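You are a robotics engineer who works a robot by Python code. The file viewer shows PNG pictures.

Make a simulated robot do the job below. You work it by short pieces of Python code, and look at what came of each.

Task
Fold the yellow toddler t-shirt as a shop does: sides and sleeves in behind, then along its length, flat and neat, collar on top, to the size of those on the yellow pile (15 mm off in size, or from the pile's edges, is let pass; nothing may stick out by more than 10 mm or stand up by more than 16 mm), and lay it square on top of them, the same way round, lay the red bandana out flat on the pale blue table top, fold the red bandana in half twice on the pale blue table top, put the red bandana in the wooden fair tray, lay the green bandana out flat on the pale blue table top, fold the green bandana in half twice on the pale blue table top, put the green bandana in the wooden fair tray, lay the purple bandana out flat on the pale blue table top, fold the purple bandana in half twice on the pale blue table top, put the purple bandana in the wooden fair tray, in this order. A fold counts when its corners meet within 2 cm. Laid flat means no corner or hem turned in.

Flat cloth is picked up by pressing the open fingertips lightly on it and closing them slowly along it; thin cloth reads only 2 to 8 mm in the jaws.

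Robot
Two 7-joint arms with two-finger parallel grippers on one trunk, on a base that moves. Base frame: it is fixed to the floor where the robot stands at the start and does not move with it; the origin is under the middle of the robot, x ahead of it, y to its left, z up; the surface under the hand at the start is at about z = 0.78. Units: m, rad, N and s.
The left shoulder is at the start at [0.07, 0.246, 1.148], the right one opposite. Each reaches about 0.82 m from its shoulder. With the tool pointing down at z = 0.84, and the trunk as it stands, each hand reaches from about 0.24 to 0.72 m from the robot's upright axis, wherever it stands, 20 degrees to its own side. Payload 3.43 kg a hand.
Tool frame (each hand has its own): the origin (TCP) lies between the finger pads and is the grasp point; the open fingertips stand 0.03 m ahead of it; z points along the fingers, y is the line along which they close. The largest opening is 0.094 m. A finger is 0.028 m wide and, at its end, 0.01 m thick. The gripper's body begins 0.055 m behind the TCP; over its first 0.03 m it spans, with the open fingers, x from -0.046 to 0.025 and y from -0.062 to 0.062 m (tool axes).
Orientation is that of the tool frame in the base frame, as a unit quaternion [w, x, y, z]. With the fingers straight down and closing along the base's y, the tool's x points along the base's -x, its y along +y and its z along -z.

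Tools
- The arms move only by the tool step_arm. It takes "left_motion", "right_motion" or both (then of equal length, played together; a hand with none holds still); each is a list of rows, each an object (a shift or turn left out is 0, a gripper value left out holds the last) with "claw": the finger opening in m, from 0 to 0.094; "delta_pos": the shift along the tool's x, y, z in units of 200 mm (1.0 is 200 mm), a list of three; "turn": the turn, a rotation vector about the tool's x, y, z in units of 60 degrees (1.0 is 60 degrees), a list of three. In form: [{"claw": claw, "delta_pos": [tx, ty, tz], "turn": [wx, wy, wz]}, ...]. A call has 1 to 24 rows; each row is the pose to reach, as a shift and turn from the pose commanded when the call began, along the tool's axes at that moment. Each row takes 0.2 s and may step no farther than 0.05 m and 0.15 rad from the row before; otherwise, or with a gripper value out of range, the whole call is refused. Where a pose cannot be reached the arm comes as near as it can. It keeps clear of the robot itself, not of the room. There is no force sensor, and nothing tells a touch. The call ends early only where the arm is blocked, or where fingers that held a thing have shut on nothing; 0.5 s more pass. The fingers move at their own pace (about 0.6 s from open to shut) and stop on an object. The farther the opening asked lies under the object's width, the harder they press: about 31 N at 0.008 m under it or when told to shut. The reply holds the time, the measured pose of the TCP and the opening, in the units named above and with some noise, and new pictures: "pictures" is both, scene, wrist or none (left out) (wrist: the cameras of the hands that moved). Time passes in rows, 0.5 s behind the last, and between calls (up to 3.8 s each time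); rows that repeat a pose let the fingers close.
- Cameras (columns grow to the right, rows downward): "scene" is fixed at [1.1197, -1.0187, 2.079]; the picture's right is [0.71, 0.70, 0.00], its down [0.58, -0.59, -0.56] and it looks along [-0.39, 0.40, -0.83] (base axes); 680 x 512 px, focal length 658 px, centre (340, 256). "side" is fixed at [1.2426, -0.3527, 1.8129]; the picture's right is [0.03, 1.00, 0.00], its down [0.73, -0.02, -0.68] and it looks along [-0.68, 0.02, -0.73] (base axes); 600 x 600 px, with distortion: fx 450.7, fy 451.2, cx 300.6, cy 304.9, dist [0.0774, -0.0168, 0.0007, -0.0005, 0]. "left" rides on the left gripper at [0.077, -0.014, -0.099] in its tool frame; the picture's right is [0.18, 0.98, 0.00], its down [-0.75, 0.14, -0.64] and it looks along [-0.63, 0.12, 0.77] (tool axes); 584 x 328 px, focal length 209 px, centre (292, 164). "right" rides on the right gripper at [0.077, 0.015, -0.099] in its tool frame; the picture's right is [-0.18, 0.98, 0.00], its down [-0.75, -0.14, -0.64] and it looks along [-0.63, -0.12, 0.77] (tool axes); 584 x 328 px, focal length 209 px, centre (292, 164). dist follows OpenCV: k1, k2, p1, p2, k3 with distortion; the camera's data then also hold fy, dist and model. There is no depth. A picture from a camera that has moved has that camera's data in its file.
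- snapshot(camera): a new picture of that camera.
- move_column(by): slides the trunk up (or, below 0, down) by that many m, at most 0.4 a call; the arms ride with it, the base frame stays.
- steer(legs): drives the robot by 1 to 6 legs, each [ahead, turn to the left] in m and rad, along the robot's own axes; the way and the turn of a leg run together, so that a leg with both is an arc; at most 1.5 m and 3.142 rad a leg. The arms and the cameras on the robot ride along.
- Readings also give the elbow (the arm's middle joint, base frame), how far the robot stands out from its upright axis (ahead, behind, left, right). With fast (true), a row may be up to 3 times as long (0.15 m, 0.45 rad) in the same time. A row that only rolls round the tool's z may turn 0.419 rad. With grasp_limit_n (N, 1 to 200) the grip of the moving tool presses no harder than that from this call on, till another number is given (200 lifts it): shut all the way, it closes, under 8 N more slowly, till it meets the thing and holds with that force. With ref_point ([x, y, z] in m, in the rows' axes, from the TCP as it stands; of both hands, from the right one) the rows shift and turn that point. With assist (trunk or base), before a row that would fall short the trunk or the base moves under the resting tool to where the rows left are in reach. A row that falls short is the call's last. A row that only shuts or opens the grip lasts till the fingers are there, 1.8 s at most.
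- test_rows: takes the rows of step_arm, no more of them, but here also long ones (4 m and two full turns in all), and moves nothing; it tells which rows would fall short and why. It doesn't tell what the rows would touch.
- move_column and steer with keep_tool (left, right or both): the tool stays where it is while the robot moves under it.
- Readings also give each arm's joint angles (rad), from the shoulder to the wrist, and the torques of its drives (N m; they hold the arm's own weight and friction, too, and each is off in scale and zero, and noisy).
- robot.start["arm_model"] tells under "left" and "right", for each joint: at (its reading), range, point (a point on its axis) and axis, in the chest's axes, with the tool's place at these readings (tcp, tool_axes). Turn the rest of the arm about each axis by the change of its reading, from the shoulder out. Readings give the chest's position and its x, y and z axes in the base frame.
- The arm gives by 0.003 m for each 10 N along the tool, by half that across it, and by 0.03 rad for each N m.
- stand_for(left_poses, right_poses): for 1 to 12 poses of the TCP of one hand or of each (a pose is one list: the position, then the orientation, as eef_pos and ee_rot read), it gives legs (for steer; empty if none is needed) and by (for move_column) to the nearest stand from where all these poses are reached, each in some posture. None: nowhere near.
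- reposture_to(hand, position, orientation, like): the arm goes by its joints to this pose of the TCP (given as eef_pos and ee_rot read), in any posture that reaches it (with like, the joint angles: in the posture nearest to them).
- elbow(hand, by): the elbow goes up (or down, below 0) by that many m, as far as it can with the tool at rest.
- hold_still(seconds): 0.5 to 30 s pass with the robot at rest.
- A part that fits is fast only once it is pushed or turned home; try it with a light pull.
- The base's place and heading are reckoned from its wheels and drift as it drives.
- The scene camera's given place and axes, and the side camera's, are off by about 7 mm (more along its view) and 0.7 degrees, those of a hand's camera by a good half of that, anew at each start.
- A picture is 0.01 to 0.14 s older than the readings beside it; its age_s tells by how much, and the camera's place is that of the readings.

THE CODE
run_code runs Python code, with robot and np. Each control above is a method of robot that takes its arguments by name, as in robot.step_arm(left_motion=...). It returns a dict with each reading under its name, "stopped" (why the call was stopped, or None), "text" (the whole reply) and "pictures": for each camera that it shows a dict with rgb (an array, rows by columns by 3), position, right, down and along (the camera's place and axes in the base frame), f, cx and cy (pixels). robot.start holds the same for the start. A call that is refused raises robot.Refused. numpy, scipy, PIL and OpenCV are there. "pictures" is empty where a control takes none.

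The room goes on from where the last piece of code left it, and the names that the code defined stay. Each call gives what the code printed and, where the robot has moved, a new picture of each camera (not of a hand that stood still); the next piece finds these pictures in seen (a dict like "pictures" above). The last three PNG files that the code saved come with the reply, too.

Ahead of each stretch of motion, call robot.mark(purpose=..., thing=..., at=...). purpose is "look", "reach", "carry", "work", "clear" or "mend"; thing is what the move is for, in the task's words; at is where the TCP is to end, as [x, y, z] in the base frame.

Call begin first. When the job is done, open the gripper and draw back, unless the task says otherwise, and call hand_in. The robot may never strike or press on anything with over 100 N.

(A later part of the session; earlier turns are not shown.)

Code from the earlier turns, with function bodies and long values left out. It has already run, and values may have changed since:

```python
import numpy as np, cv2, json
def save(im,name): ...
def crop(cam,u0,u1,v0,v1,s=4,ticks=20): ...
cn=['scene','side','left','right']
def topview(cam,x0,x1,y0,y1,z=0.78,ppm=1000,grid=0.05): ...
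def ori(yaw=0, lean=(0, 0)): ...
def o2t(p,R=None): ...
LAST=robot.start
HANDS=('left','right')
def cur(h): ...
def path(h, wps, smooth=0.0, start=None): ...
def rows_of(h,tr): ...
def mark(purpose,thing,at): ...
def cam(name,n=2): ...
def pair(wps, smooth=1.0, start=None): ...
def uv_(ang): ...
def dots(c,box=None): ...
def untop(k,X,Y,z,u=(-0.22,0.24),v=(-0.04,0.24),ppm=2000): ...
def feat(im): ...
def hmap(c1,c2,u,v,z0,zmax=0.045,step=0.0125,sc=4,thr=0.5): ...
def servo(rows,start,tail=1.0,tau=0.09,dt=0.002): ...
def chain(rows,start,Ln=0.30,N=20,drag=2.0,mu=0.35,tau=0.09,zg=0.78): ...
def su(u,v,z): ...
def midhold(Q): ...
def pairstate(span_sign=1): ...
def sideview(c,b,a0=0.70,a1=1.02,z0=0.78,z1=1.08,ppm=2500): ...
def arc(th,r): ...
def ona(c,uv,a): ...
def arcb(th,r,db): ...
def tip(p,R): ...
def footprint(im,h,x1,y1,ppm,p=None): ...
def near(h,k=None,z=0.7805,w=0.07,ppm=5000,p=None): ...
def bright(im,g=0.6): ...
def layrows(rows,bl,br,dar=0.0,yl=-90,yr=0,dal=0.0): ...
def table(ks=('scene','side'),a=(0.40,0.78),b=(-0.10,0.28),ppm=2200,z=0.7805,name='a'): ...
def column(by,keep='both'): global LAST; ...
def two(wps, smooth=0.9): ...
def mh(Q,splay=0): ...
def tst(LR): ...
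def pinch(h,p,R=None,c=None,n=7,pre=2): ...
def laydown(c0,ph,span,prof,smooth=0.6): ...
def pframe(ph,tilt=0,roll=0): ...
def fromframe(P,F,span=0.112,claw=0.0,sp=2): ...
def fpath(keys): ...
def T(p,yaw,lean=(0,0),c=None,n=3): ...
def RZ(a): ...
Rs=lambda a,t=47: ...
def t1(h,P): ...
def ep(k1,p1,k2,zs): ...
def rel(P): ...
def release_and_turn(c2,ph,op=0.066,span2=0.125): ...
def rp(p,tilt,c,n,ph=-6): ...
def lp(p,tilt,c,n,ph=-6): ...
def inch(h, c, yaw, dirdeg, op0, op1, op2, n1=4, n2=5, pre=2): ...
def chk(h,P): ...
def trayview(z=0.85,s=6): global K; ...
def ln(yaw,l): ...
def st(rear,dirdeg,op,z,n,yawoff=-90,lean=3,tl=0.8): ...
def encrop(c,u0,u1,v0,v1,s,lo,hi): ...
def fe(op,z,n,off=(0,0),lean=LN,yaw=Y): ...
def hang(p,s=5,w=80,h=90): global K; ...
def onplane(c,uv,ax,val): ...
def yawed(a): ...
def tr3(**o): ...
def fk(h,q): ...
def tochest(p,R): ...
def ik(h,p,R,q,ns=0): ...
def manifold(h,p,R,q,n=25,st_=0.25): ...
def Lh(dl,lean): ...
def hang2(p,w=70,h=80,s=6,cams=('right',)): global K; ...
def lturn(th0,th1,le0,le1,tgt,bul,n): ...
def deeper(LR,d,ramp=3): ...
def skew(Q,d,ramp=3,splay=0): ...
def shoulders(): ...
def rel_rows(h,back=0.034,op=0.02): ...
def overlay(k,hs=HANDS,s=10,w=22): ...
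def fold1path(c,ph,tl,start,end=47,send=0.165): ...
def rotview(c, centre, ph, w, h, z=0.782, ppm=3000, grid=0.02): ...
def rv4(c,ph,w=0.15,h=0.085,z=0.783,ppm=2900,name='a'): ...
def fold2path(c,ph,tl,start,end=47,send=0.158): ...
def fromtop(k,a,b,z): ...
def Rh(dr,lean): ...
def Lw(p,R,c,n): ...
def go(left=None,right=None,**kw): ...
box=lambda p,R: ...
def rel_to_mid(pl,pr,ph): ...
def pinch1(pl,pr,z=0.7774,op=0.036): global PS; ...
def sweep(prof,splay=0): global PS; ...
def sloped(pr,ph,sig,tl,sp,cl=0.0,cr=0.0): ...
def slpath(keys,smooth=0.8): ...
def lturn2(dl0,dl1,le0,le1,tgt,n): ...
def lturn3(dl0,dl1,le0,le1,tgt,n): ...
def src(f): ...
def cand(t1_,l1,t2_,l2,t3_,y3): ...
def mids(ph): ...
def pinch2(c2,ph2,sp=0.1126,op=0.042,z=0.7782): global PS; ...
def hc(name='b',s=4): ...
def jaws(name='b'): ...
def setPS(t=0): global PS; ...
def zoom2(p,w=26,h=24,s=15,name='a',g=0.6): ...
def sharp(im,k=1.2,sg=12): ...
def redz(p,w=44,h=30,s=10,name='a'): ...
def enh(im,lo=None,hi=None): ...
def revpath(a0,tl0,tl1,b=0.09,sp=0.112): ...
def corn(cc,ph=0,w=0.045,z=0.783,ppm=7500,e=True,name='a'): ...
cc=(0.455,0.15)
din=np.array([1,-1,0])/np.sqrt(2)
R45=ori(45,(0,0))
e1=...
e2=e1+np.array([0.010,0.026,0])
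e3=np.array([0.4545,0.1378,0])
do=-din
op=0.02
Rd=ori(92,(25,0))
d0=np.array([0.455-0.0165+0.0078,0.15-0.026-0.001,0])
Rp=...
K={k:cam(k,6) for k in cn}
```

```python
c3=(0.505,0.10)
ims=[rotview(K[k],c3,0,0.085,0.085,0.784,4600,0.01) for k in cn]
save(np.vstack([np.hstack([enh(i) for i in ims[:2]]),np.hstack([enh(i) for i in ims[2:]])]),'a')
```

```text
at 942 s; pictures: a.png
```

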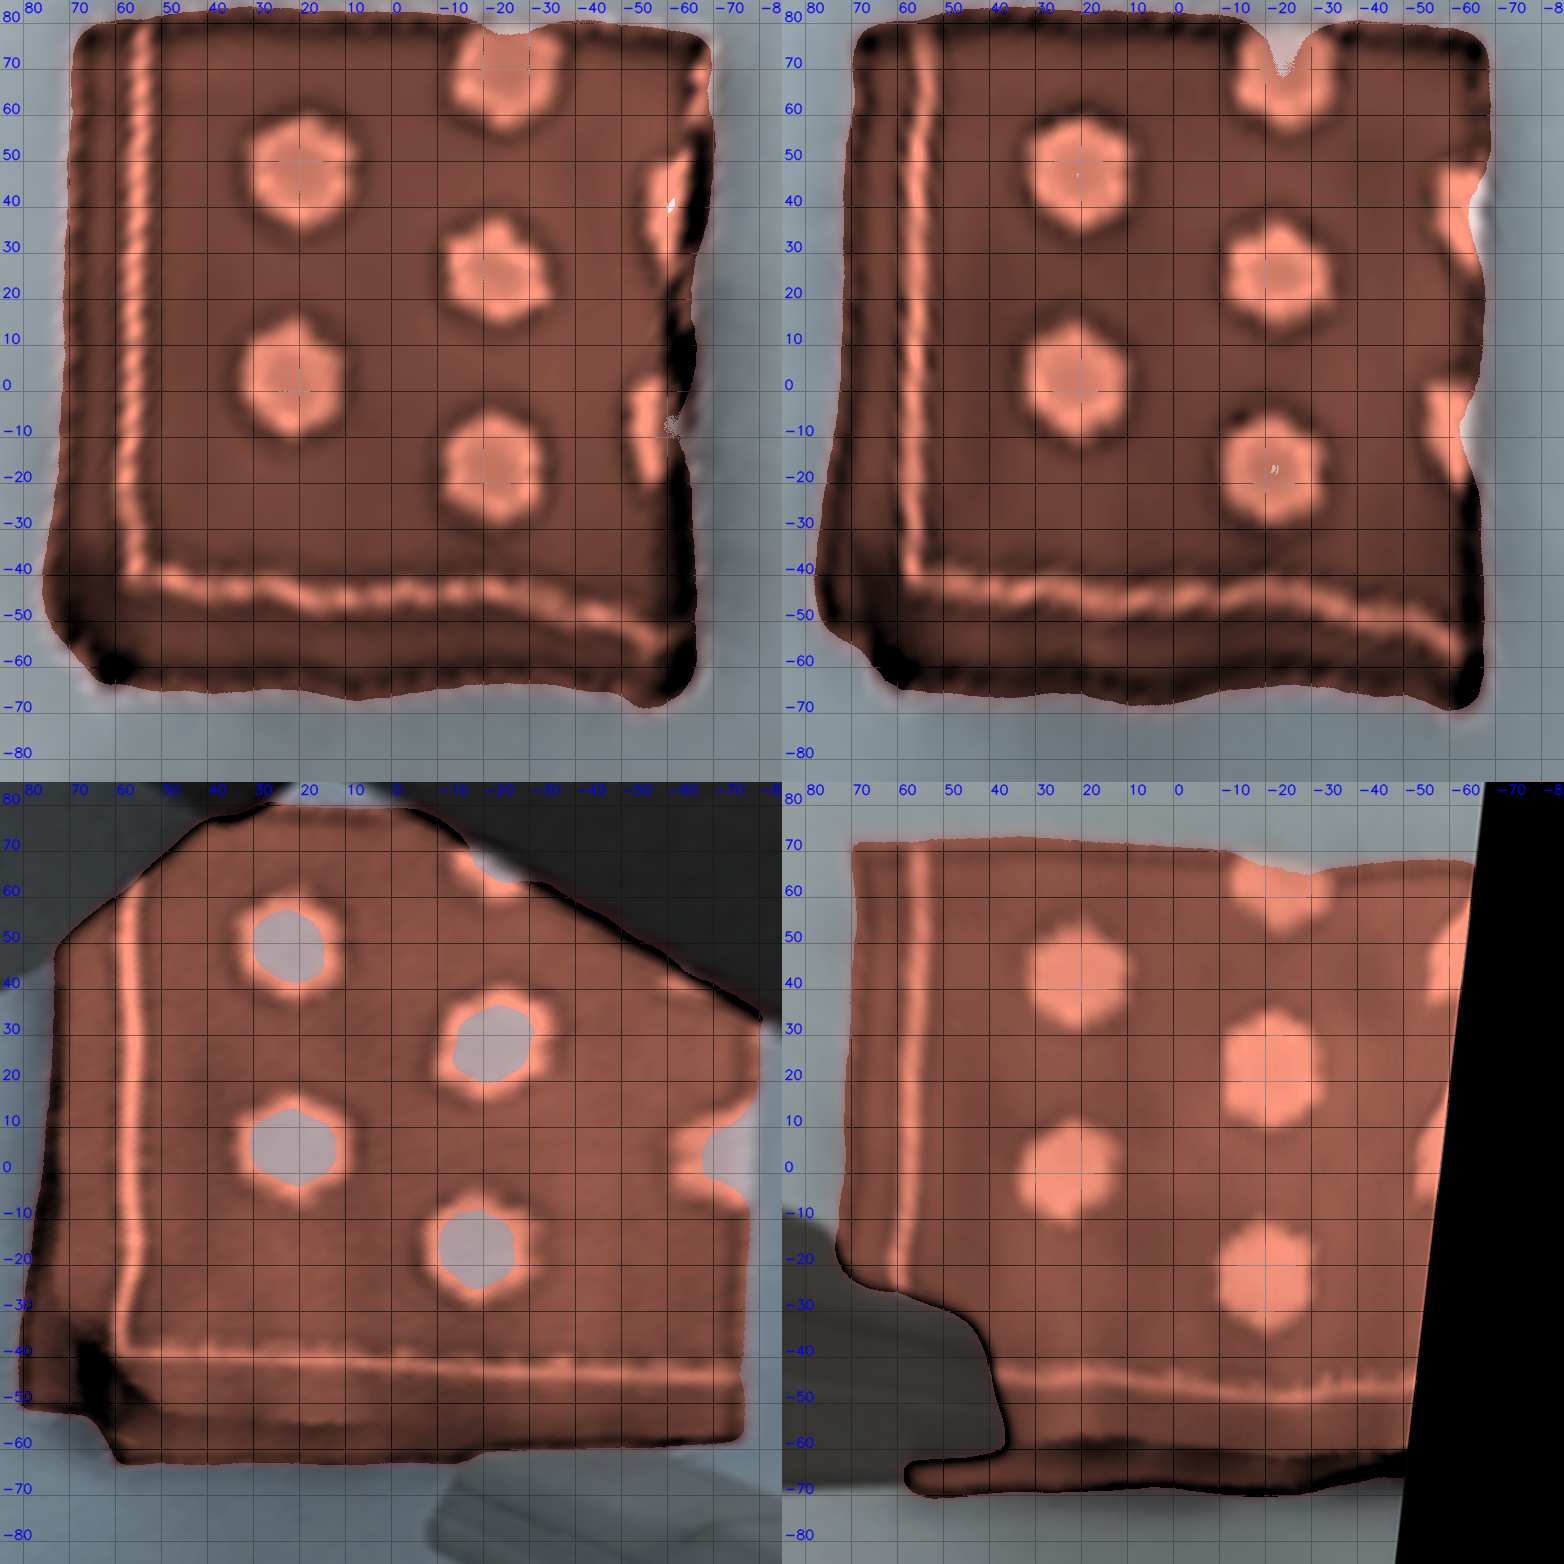

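```python
def lowpt(R,op=0.0):
    # lowest point of the fingertips relative to the tip centre
    c=np.array([R@np.array([sx*0.011,sy*(0.007+op/2),-0.003]) for sx in(-1,1) for sy in(-1,1)]);m=c[:,2]<c[:,2].min()+0.0004
    return c[m].mean(0)-[0,0,0.003]
Rp_=ori(90,(20,33));Rl_=ori(-90,(-18,0))
tr0=np.array([0.4425,0.124-0.001,0.7803+0.003-0.003])-lowpt(Rp_)
tl0=np.array([0.472-0.0015,0.181-0.002,0.7813+0.0005-0.0028])-lowpt(Rl_)
dd=np.array([-0.0115,-0.0095,0])
Rp=path('right',[Lw(tr0+[-0.004,-0.004,0.03],Rp_,0.0,8),Lw(tr0+[0,0,0.008],Rp_,0.0,2),Lw(tr0,Rp_,0.0,2)],0)
Lp=path('left',[Lw(tl0+[0.005,0.03,0.05],Rl_,0.0,9),Lw(tl0+[0,0,0.022],Rl_,0.0,3)],0.5)
def clear(a,b): return round(float(np.min(np.linalg.norm(np.array(box(a[0],a[1]))[:,None]-np.array(box(b[0],b[1]))[None],axis=-1))),3)
print([clear(a,b) for a,b in zip(Lp,Rp)],clear(Lw(tl0+dd,Rl_,0,0),Rp[-1]),chk('left',Lp),chk('right',Rp))
print(robot.test_rows(left_motion=rows_of('left',Lp+[Lw(tl0,Rl_,0.0,0)[:3],Lw(tl0+dd,Rl_,0.0,0)[:3]]),right_motion=rows_of('right',Rp+Rp[-1:]*2))['text'])
```

```text
[0.067, 0.059, 0.052, 0.049, 0.048, 0.049, 0.049, 0.051, 0.044, 0.033, 0.023, 0.013] 0.004 [0.014 0.098] [0.011 0.073]
every row is in reach
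at 942 s; pictures: scene, side
```

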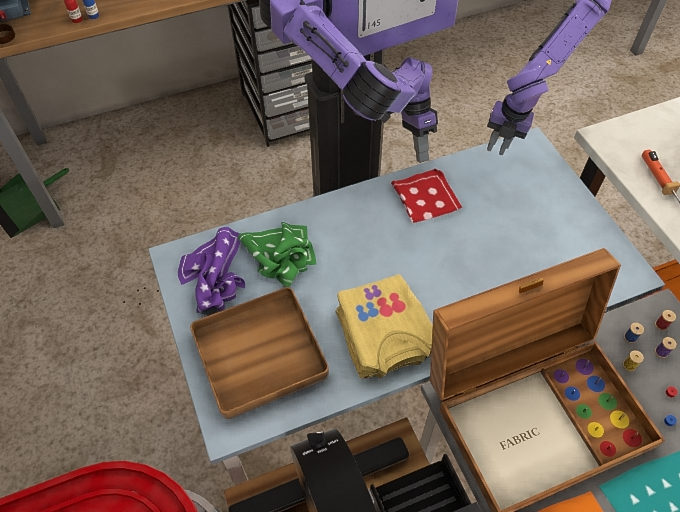

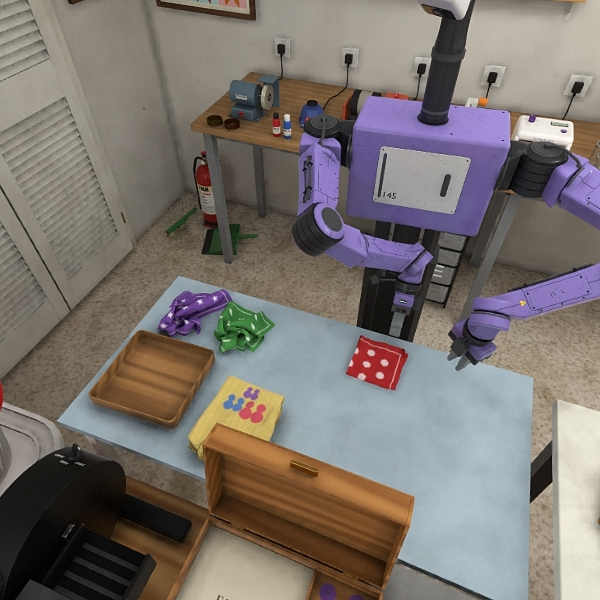

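```python
Rp_=ori(90,(20,38));Rl_=ori(-90,(-25,0))
tr0=np.array([0.4418,0.108-0.001,0.7803+0.003-0.003])-lowpt(Rp_)
tl0=np.array([0.474-0.0015,0.181-0.002,0.7813+0.0005-0.0028])-lowpt(Rl_)
Rp=path('right',[Lw(tr0+[-0.004,-0.004,0.03],Rp_,0.0,8),Lw(tr0+[0,0,0.008],Rp_,0.0,2),Lw(tr0,Rp_,0.0,2)],0)
Lp=path('left',[Lw(tl0+[0.005,0.03,0.05],Rl_,0.0,9),Lw(tl0+[0,0,0.022],Rl_,0.0,3)],0.5)
cl=clear(Lw(tl0+dd,Rl_,0,0),Rp[-1]);print(cl)
assert cl>0.018
Lp+=path('left',[Lw(tl0+[0,0,0.006],Rl_,0.0,2),Lw(tl0,Rl_,0.0,2),Lw(tl0+dd,Rl_,0.0,5),(None,None,None,1),Lw(tl0+dd+[0,0,0.012],Rl_,0.0,2),Lw(tl0+[0.01,0.05,0.05],ori(-90,(-10,-8)),0.0,4)],0,start=Lp[-1])
mark('mend','red bandana',tip(tl0+dd,Rl_));go(Lp,Rp)
K={k:cam(k,6) for k in cn}
corn((0.455,0.16))
```

```text
0.024
left at [0.4812 0.236  0.861 ] off mm [ 1.1  2.9 -0.5] rot [ 0.004 -0.001 -0.005] grip 0.0 q [ 1.36  0.84  1.11  2.09 -1.47 -1.24 -0.03]
right at [0.4391 0.0992 0.8128] off mm [0.5 0.6 0.9] rot [-0.001 -0.005  0.003] grip 0.0 q [-0.14  0.66  2.11  2.11 -2.85 -0.84 -0.1 ]
at 951 s; pictures: scene, right, left, side, a.png
```

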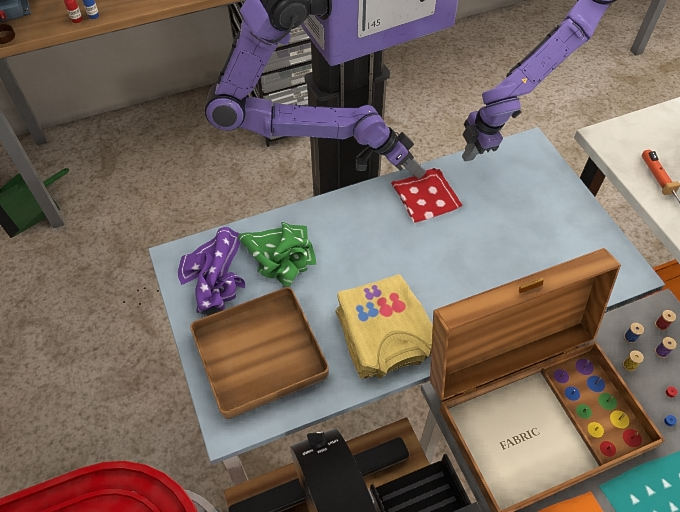

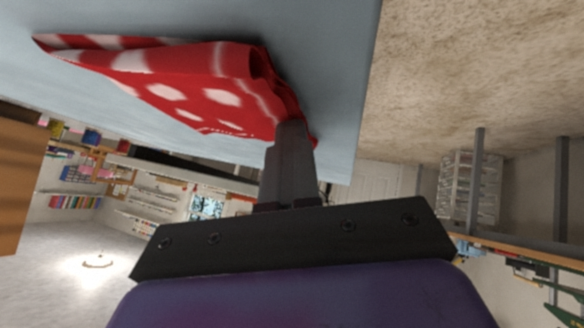

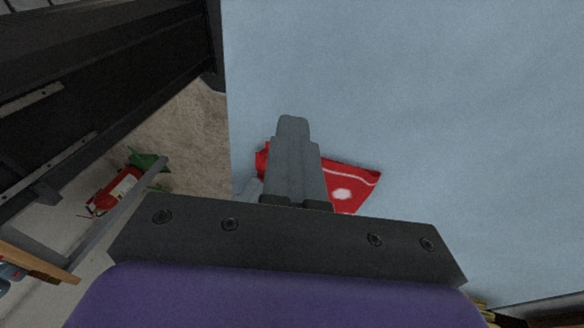

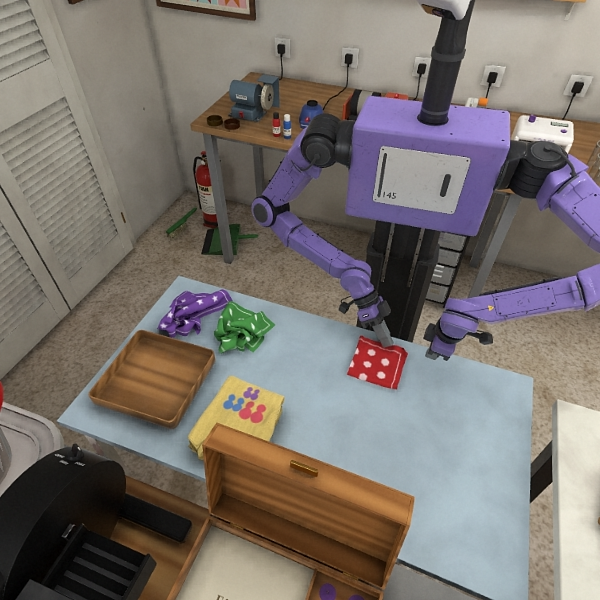

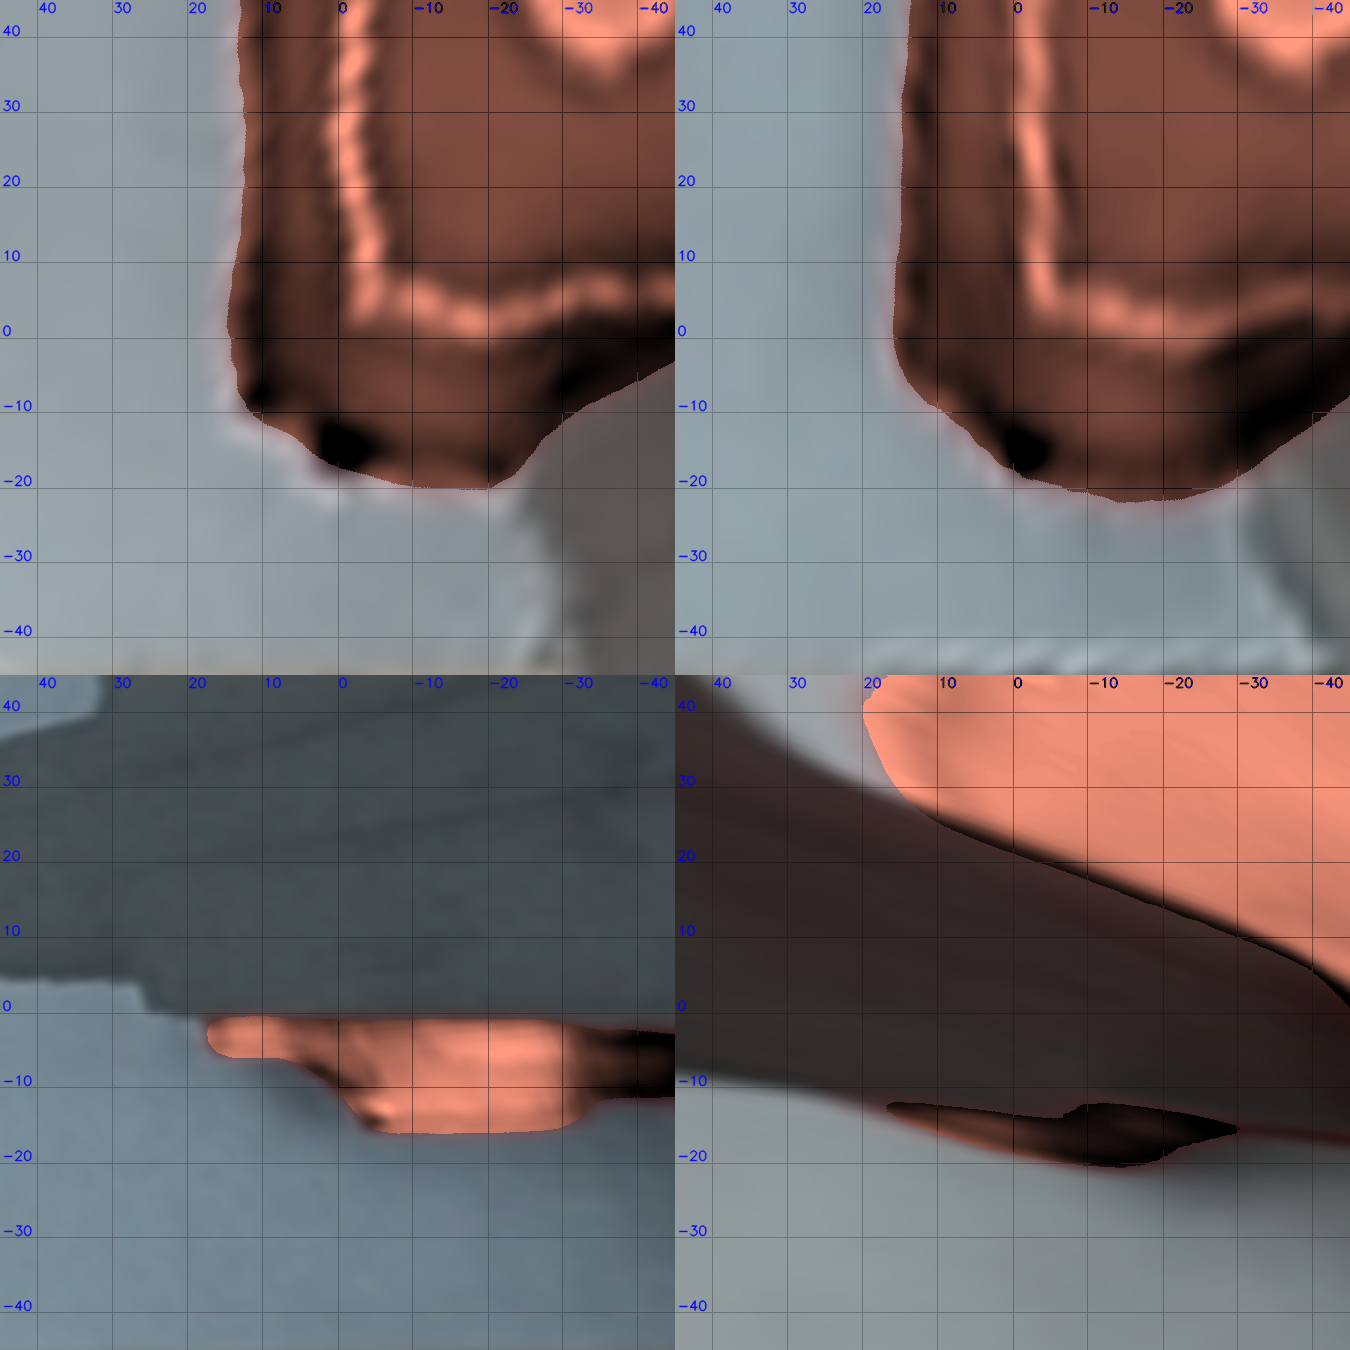

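```python
tl1=np.array([0.468-0.0015,0.183-0.0025,0.7813+0.0005-0.0028])-lowpt(Rl_)
dr=np.array([0.005,0.012,0])
print(clear(Lw(tl1,Rl_,0,0),Lw(tr0+dr,Rp_,0,0)))
Lp=path('left',[Lw(tl1+[0,0.002,0.02],Rl_,0.0,4),Lw(tl1,Rl_,0.0,3)],0.4)
Rp=[cur('right')]*7+path('right',[Lw(tr0+dr,Rp_,0.0,5),(None,None,None,1),Lw(tr0+dr+[0,0,0.012],Rp_,0.0,2),T((0.425,0.05,0.835),90,(20,8),0.0,5)],0)
Lp+=[Lp[-1]]*8+path('left',[Lw(tl1+[0,0,0.012],Rl_,0.0,2),T((0.435,0.185,0.835),-90,(12,-4),0.0,6)],0,start=Lp[-1])
mark('mend','red bandana',tip(tr0+dr,Rp_));go(Lp,Rp)
K={k:cam(k,6) for k in cn}
corn((0.455,0.16))
```

```text
0.023
left at [0.4302 0.1901 0.8633] off mm [ 1.5  3.1 -1. ] rot [ 0.003  0.003 -0.002] grip 0.0 q [ 1.34  0.66  0.94  2.36 -2.12 -1.42  0.74]
right at [0.4154 0.0468 0.8606] off mm [ 0.6  0.9 -2.3] rot [-0.001 -0.002  0.006] grip 0.0 q [-0.12  0.58  2.02  2.34 -2.72 -1.85  0.28]
at 957 s; pictures: scene, right, left, side, a.png
```

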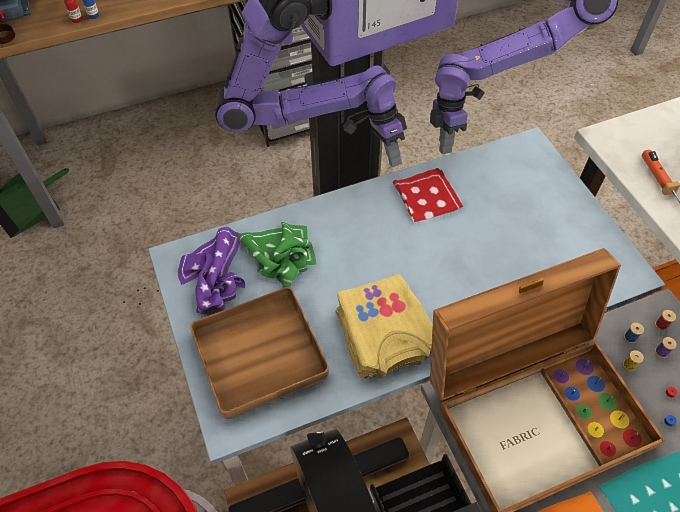

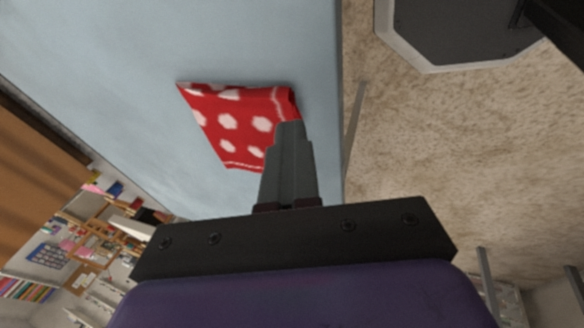

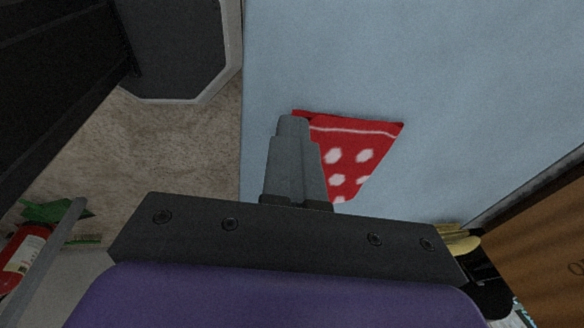

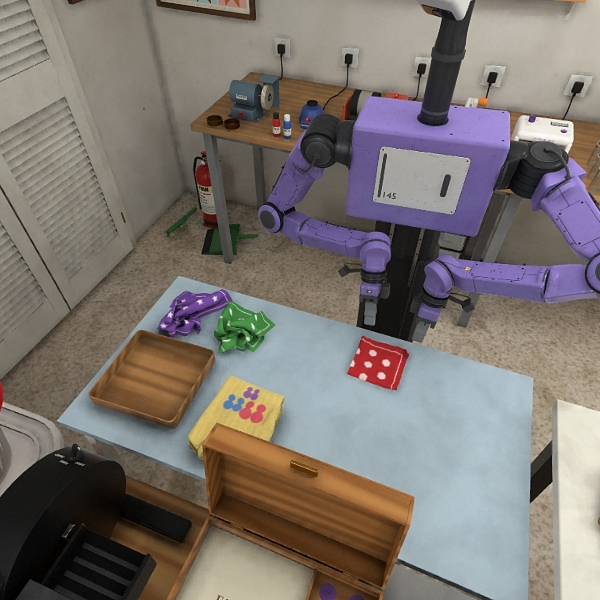

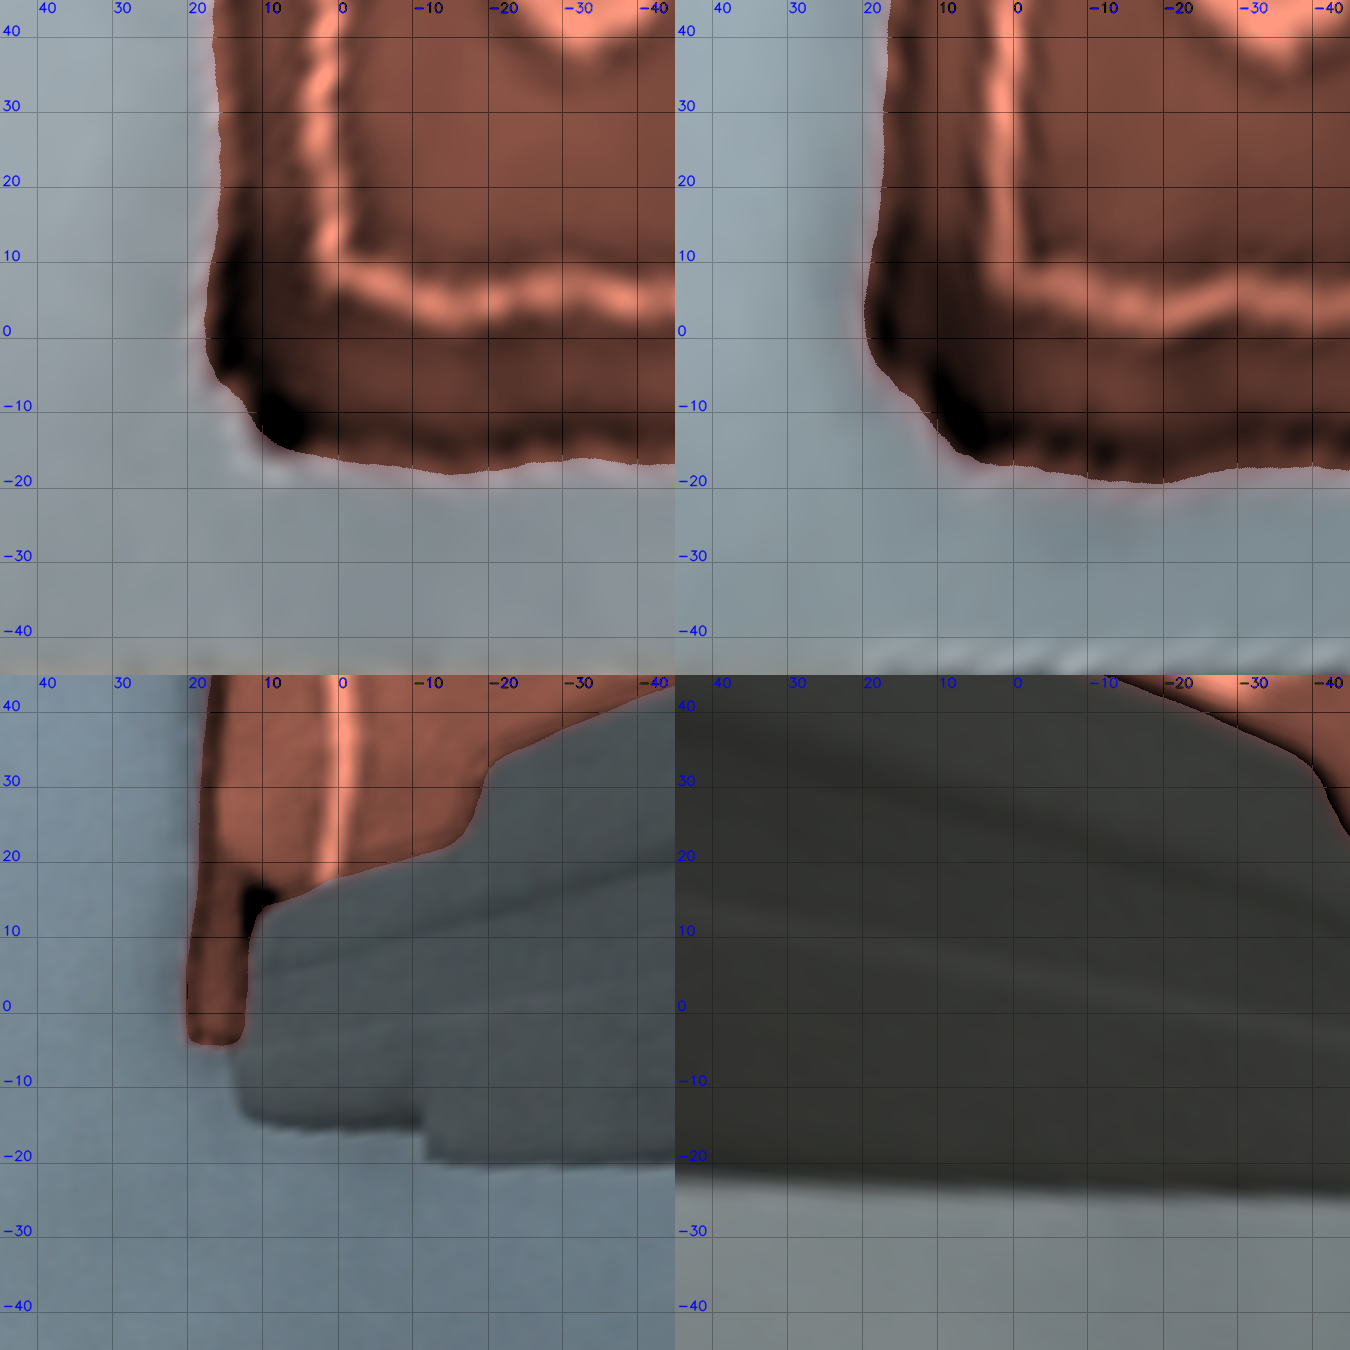

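```python
save(np.hstack([topview(K['scene'],-0.9,0.7,-1.0,0.7,0.0,450,0.1),topview(K['side'],-0.9,0.7,-1.0,0.7,0.0,450,0.1)]),'a')
save(np.hstack([topview(K['left'],-0.3,0.7,-0.4,0.7,0.25,700,0.1),topview(K['right'],-0.3,0.7,-0.4,0.7,0.25,700,0.1)]),'b')
print(o2t(np.array([*LAST['robot x, y, heading'][:2],0]),np.eye(3))[0],LAST['stands out'])
for tl in(35,45,50):
    Q=pair([((0.41,0.10,0.80),0,0.11,tl,0.04,6),((0.40,0.10,0.785),0,0.11,tl,0.04,3)],0,start=[0.43,0.118,0.835,0,0.135,16,0.0])
    print(tl,tst(mh(Q,0.5))[:600])
```

```text
[0.17499025 0.0835711  0.        ] [0.38, 0.27, 0.48, 0.46]
35 every row is in reach
45 every row is in reach
50 every row is in reach
at 957 s; pictures: scene, side, a.png, b.png
```

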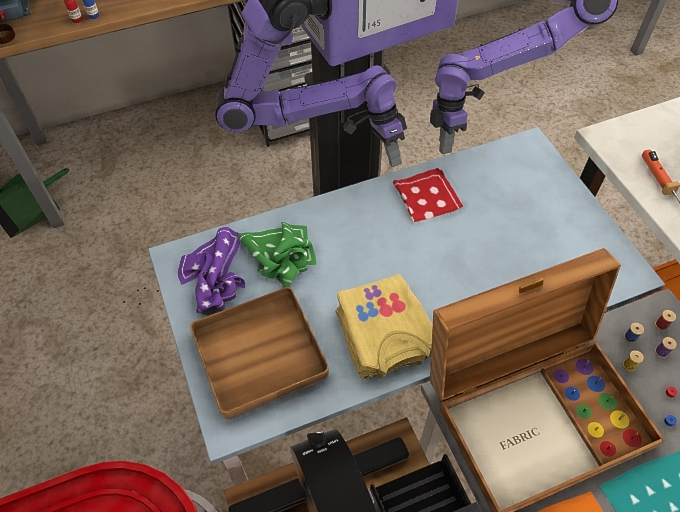

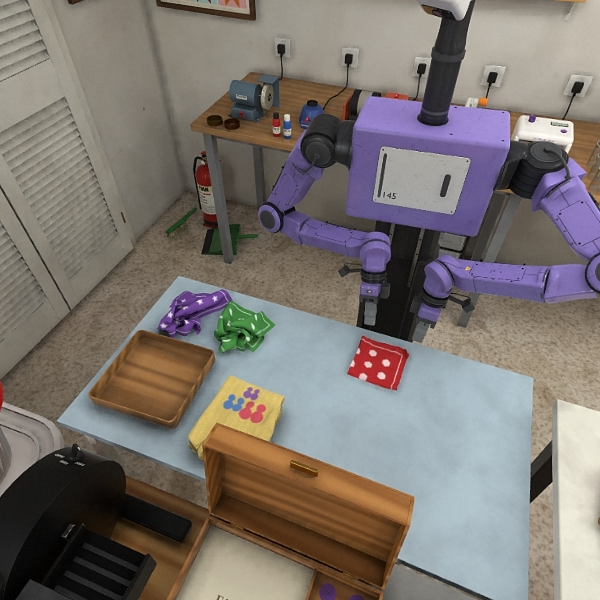

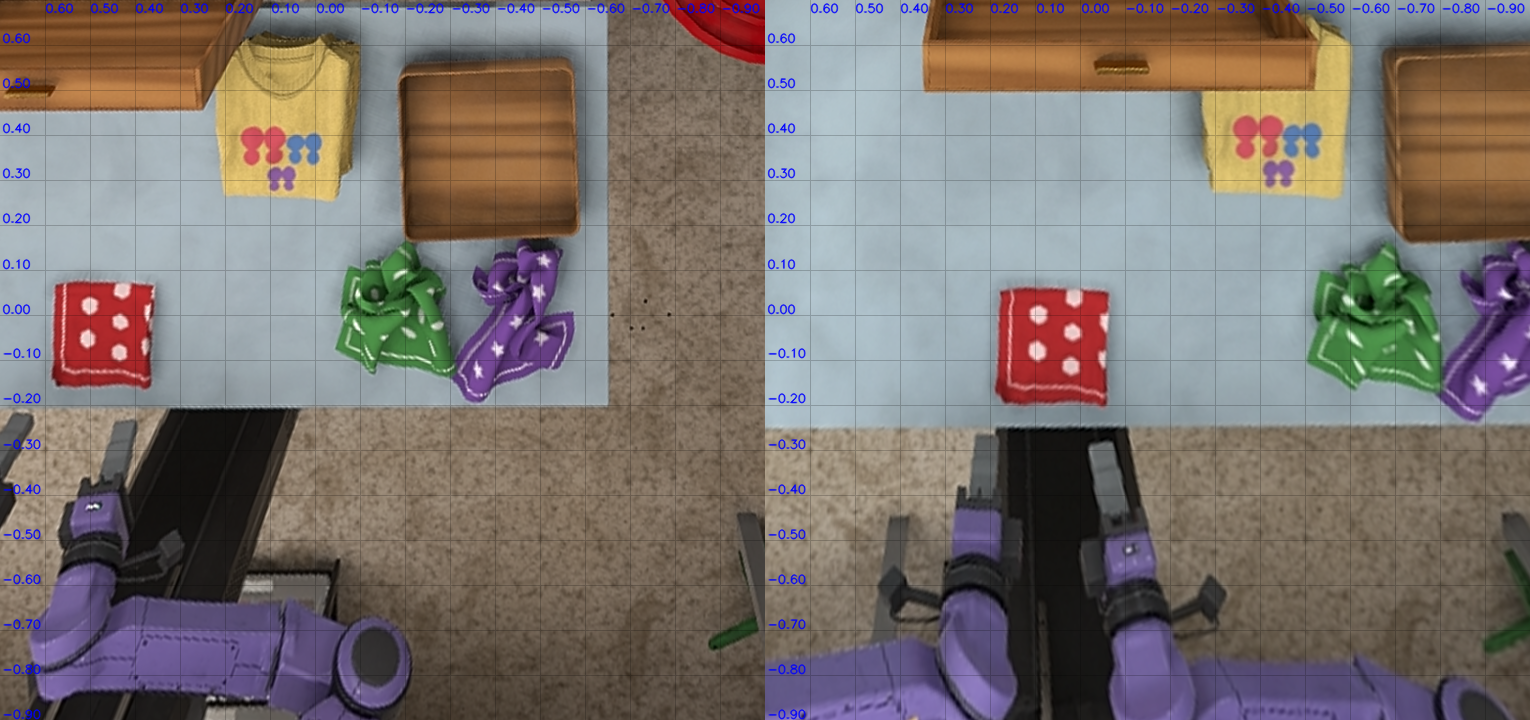

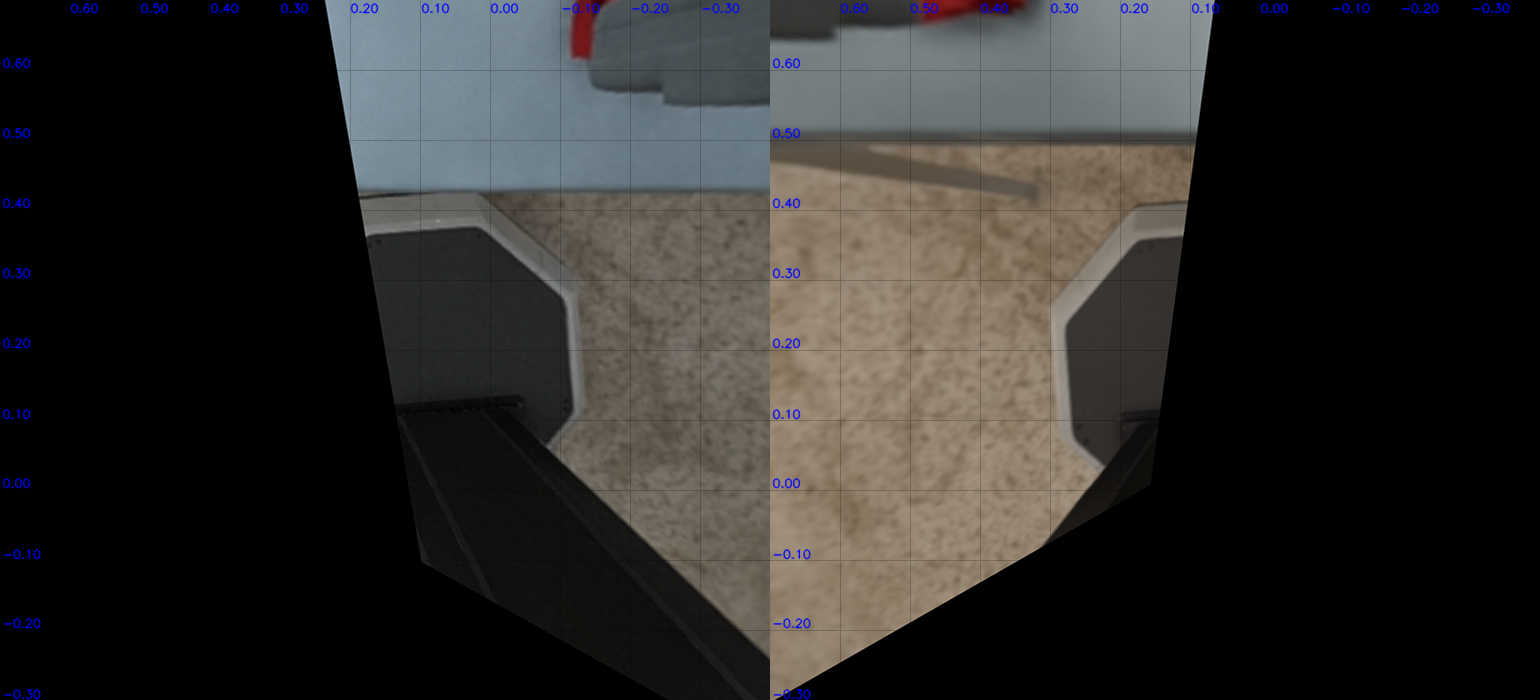

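```python
save(np.hstack([rotview(K[k],(0.42,0.11),0,0.10,0.04,0.78,4000,0.01) for k in ('left','right')]),'a')
save(np.hstack([rotview(K[k],(0.42,0.11),0,0.10,0.04,0.78,4000,0.01) for k in ('scene','side')]),'b')
```

```text
at 957 s; pictures: a.png, b.png
```

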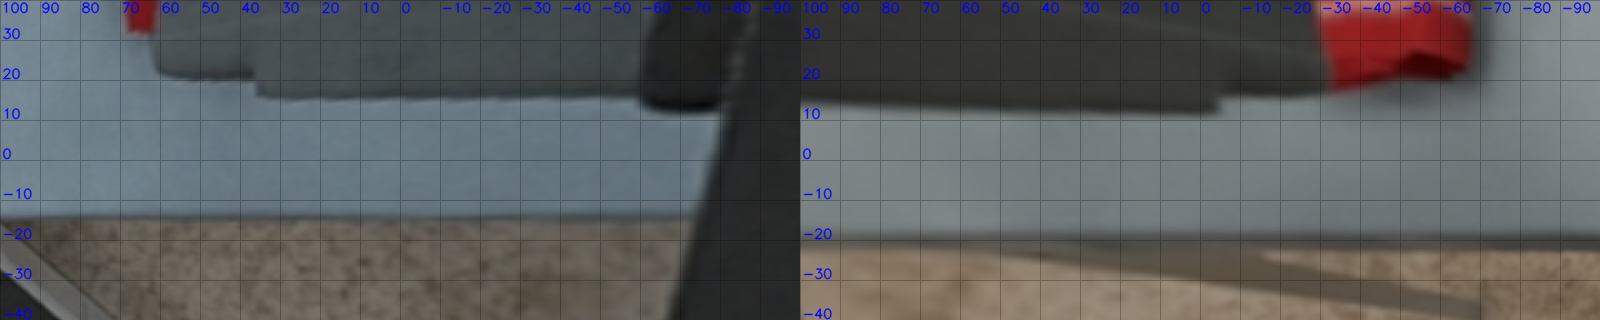

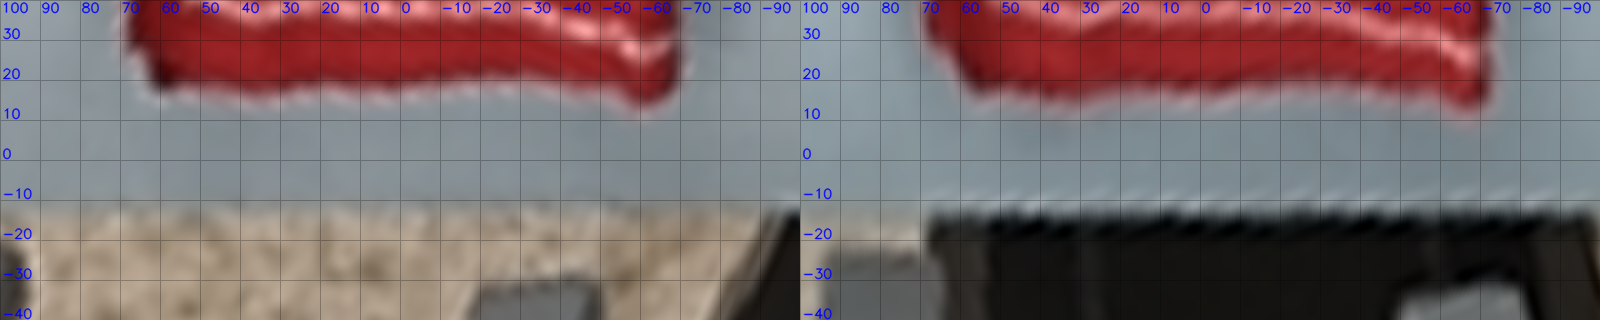

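```python
def byF(a,b,z,t,op,sp,n,rear=False,ph=0):
    u,v=uv_(ph);yf=np.cos(np.radians(t))*u+np.array([0,0,np.sin(np.radians(t))])
    return (np.array([a,b,z])+(1 if rear else -1)*yf*op/2,ph,sp,t,op,n)
bc=0.1075-0.0015;sp=0.115;aF=0.4705
w=byF(aF,bc,0.812,-4,0.044,sp,6)
Q0=pair([w],0,start=[*w[0],0,sp,-4,0.044]);L0,R0=mh(Q0[-1:],0.5)
Lp=path('left',[(*L0[0],7)],0);Rp=path('right',[(*R0[0],7)],0)
Q1=pair([byF(aF,bc,0.79,-4,0.044,sp,2),byF(aF,bc,0.7818,-4,0.044,sp,2),byF(aF,bc,0.7818,-4,0.044,sp,1),byF(0.4065,bc,0.7818,-4,0.044,sp,9),byF(0.4065,bc,0.7818,-4,0.044,sp,1),byF(0.4075,bc,0.795,0,0.046,sp,2),byF(0.408,bc,0.797,48,0.056,sp,8)],0,start=Q0[-1])
L1,R1=mh(Q1,0.5);print(chk('left',Lp+L1),chk('right',Rp+R1))
mark('reach','red bandana',R1[-1][0]);go(Lp+L1,Rp+R1);PS=Q1[-1].copy()
K={k:cam(k,4) for k in cn}
save(np.hstack([bright(crop(K[h],190,400,50,200,4,10)) for h in HANDS]),'b');rv4((0.43,0.108),0,w=0.09,h=0.09,z=0.783,ppm=4000)
```

```text
[0.011 0.105] [0.011 0.105]
left at [0.3674 0.167  0.7959] off mm [ 0.4  3.3 -0.4] rot [ 0.001  0.004 -0.004] grip 0.0563 q [ 0.87  0.28  0.67  2.06 -2.57 -2.27  1.57]
right at [0.368  0.0485 0.7936] off mm [ 1.   0.3 -2.7] rot [-0.005 -0.005 -0.001] grip 0.056 q [ 0.43  0.4   1.1   1.95 -2.86 -2.26  1.27]
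at 965 s; pictures: scene, right, left, side, b.png, a.png
```

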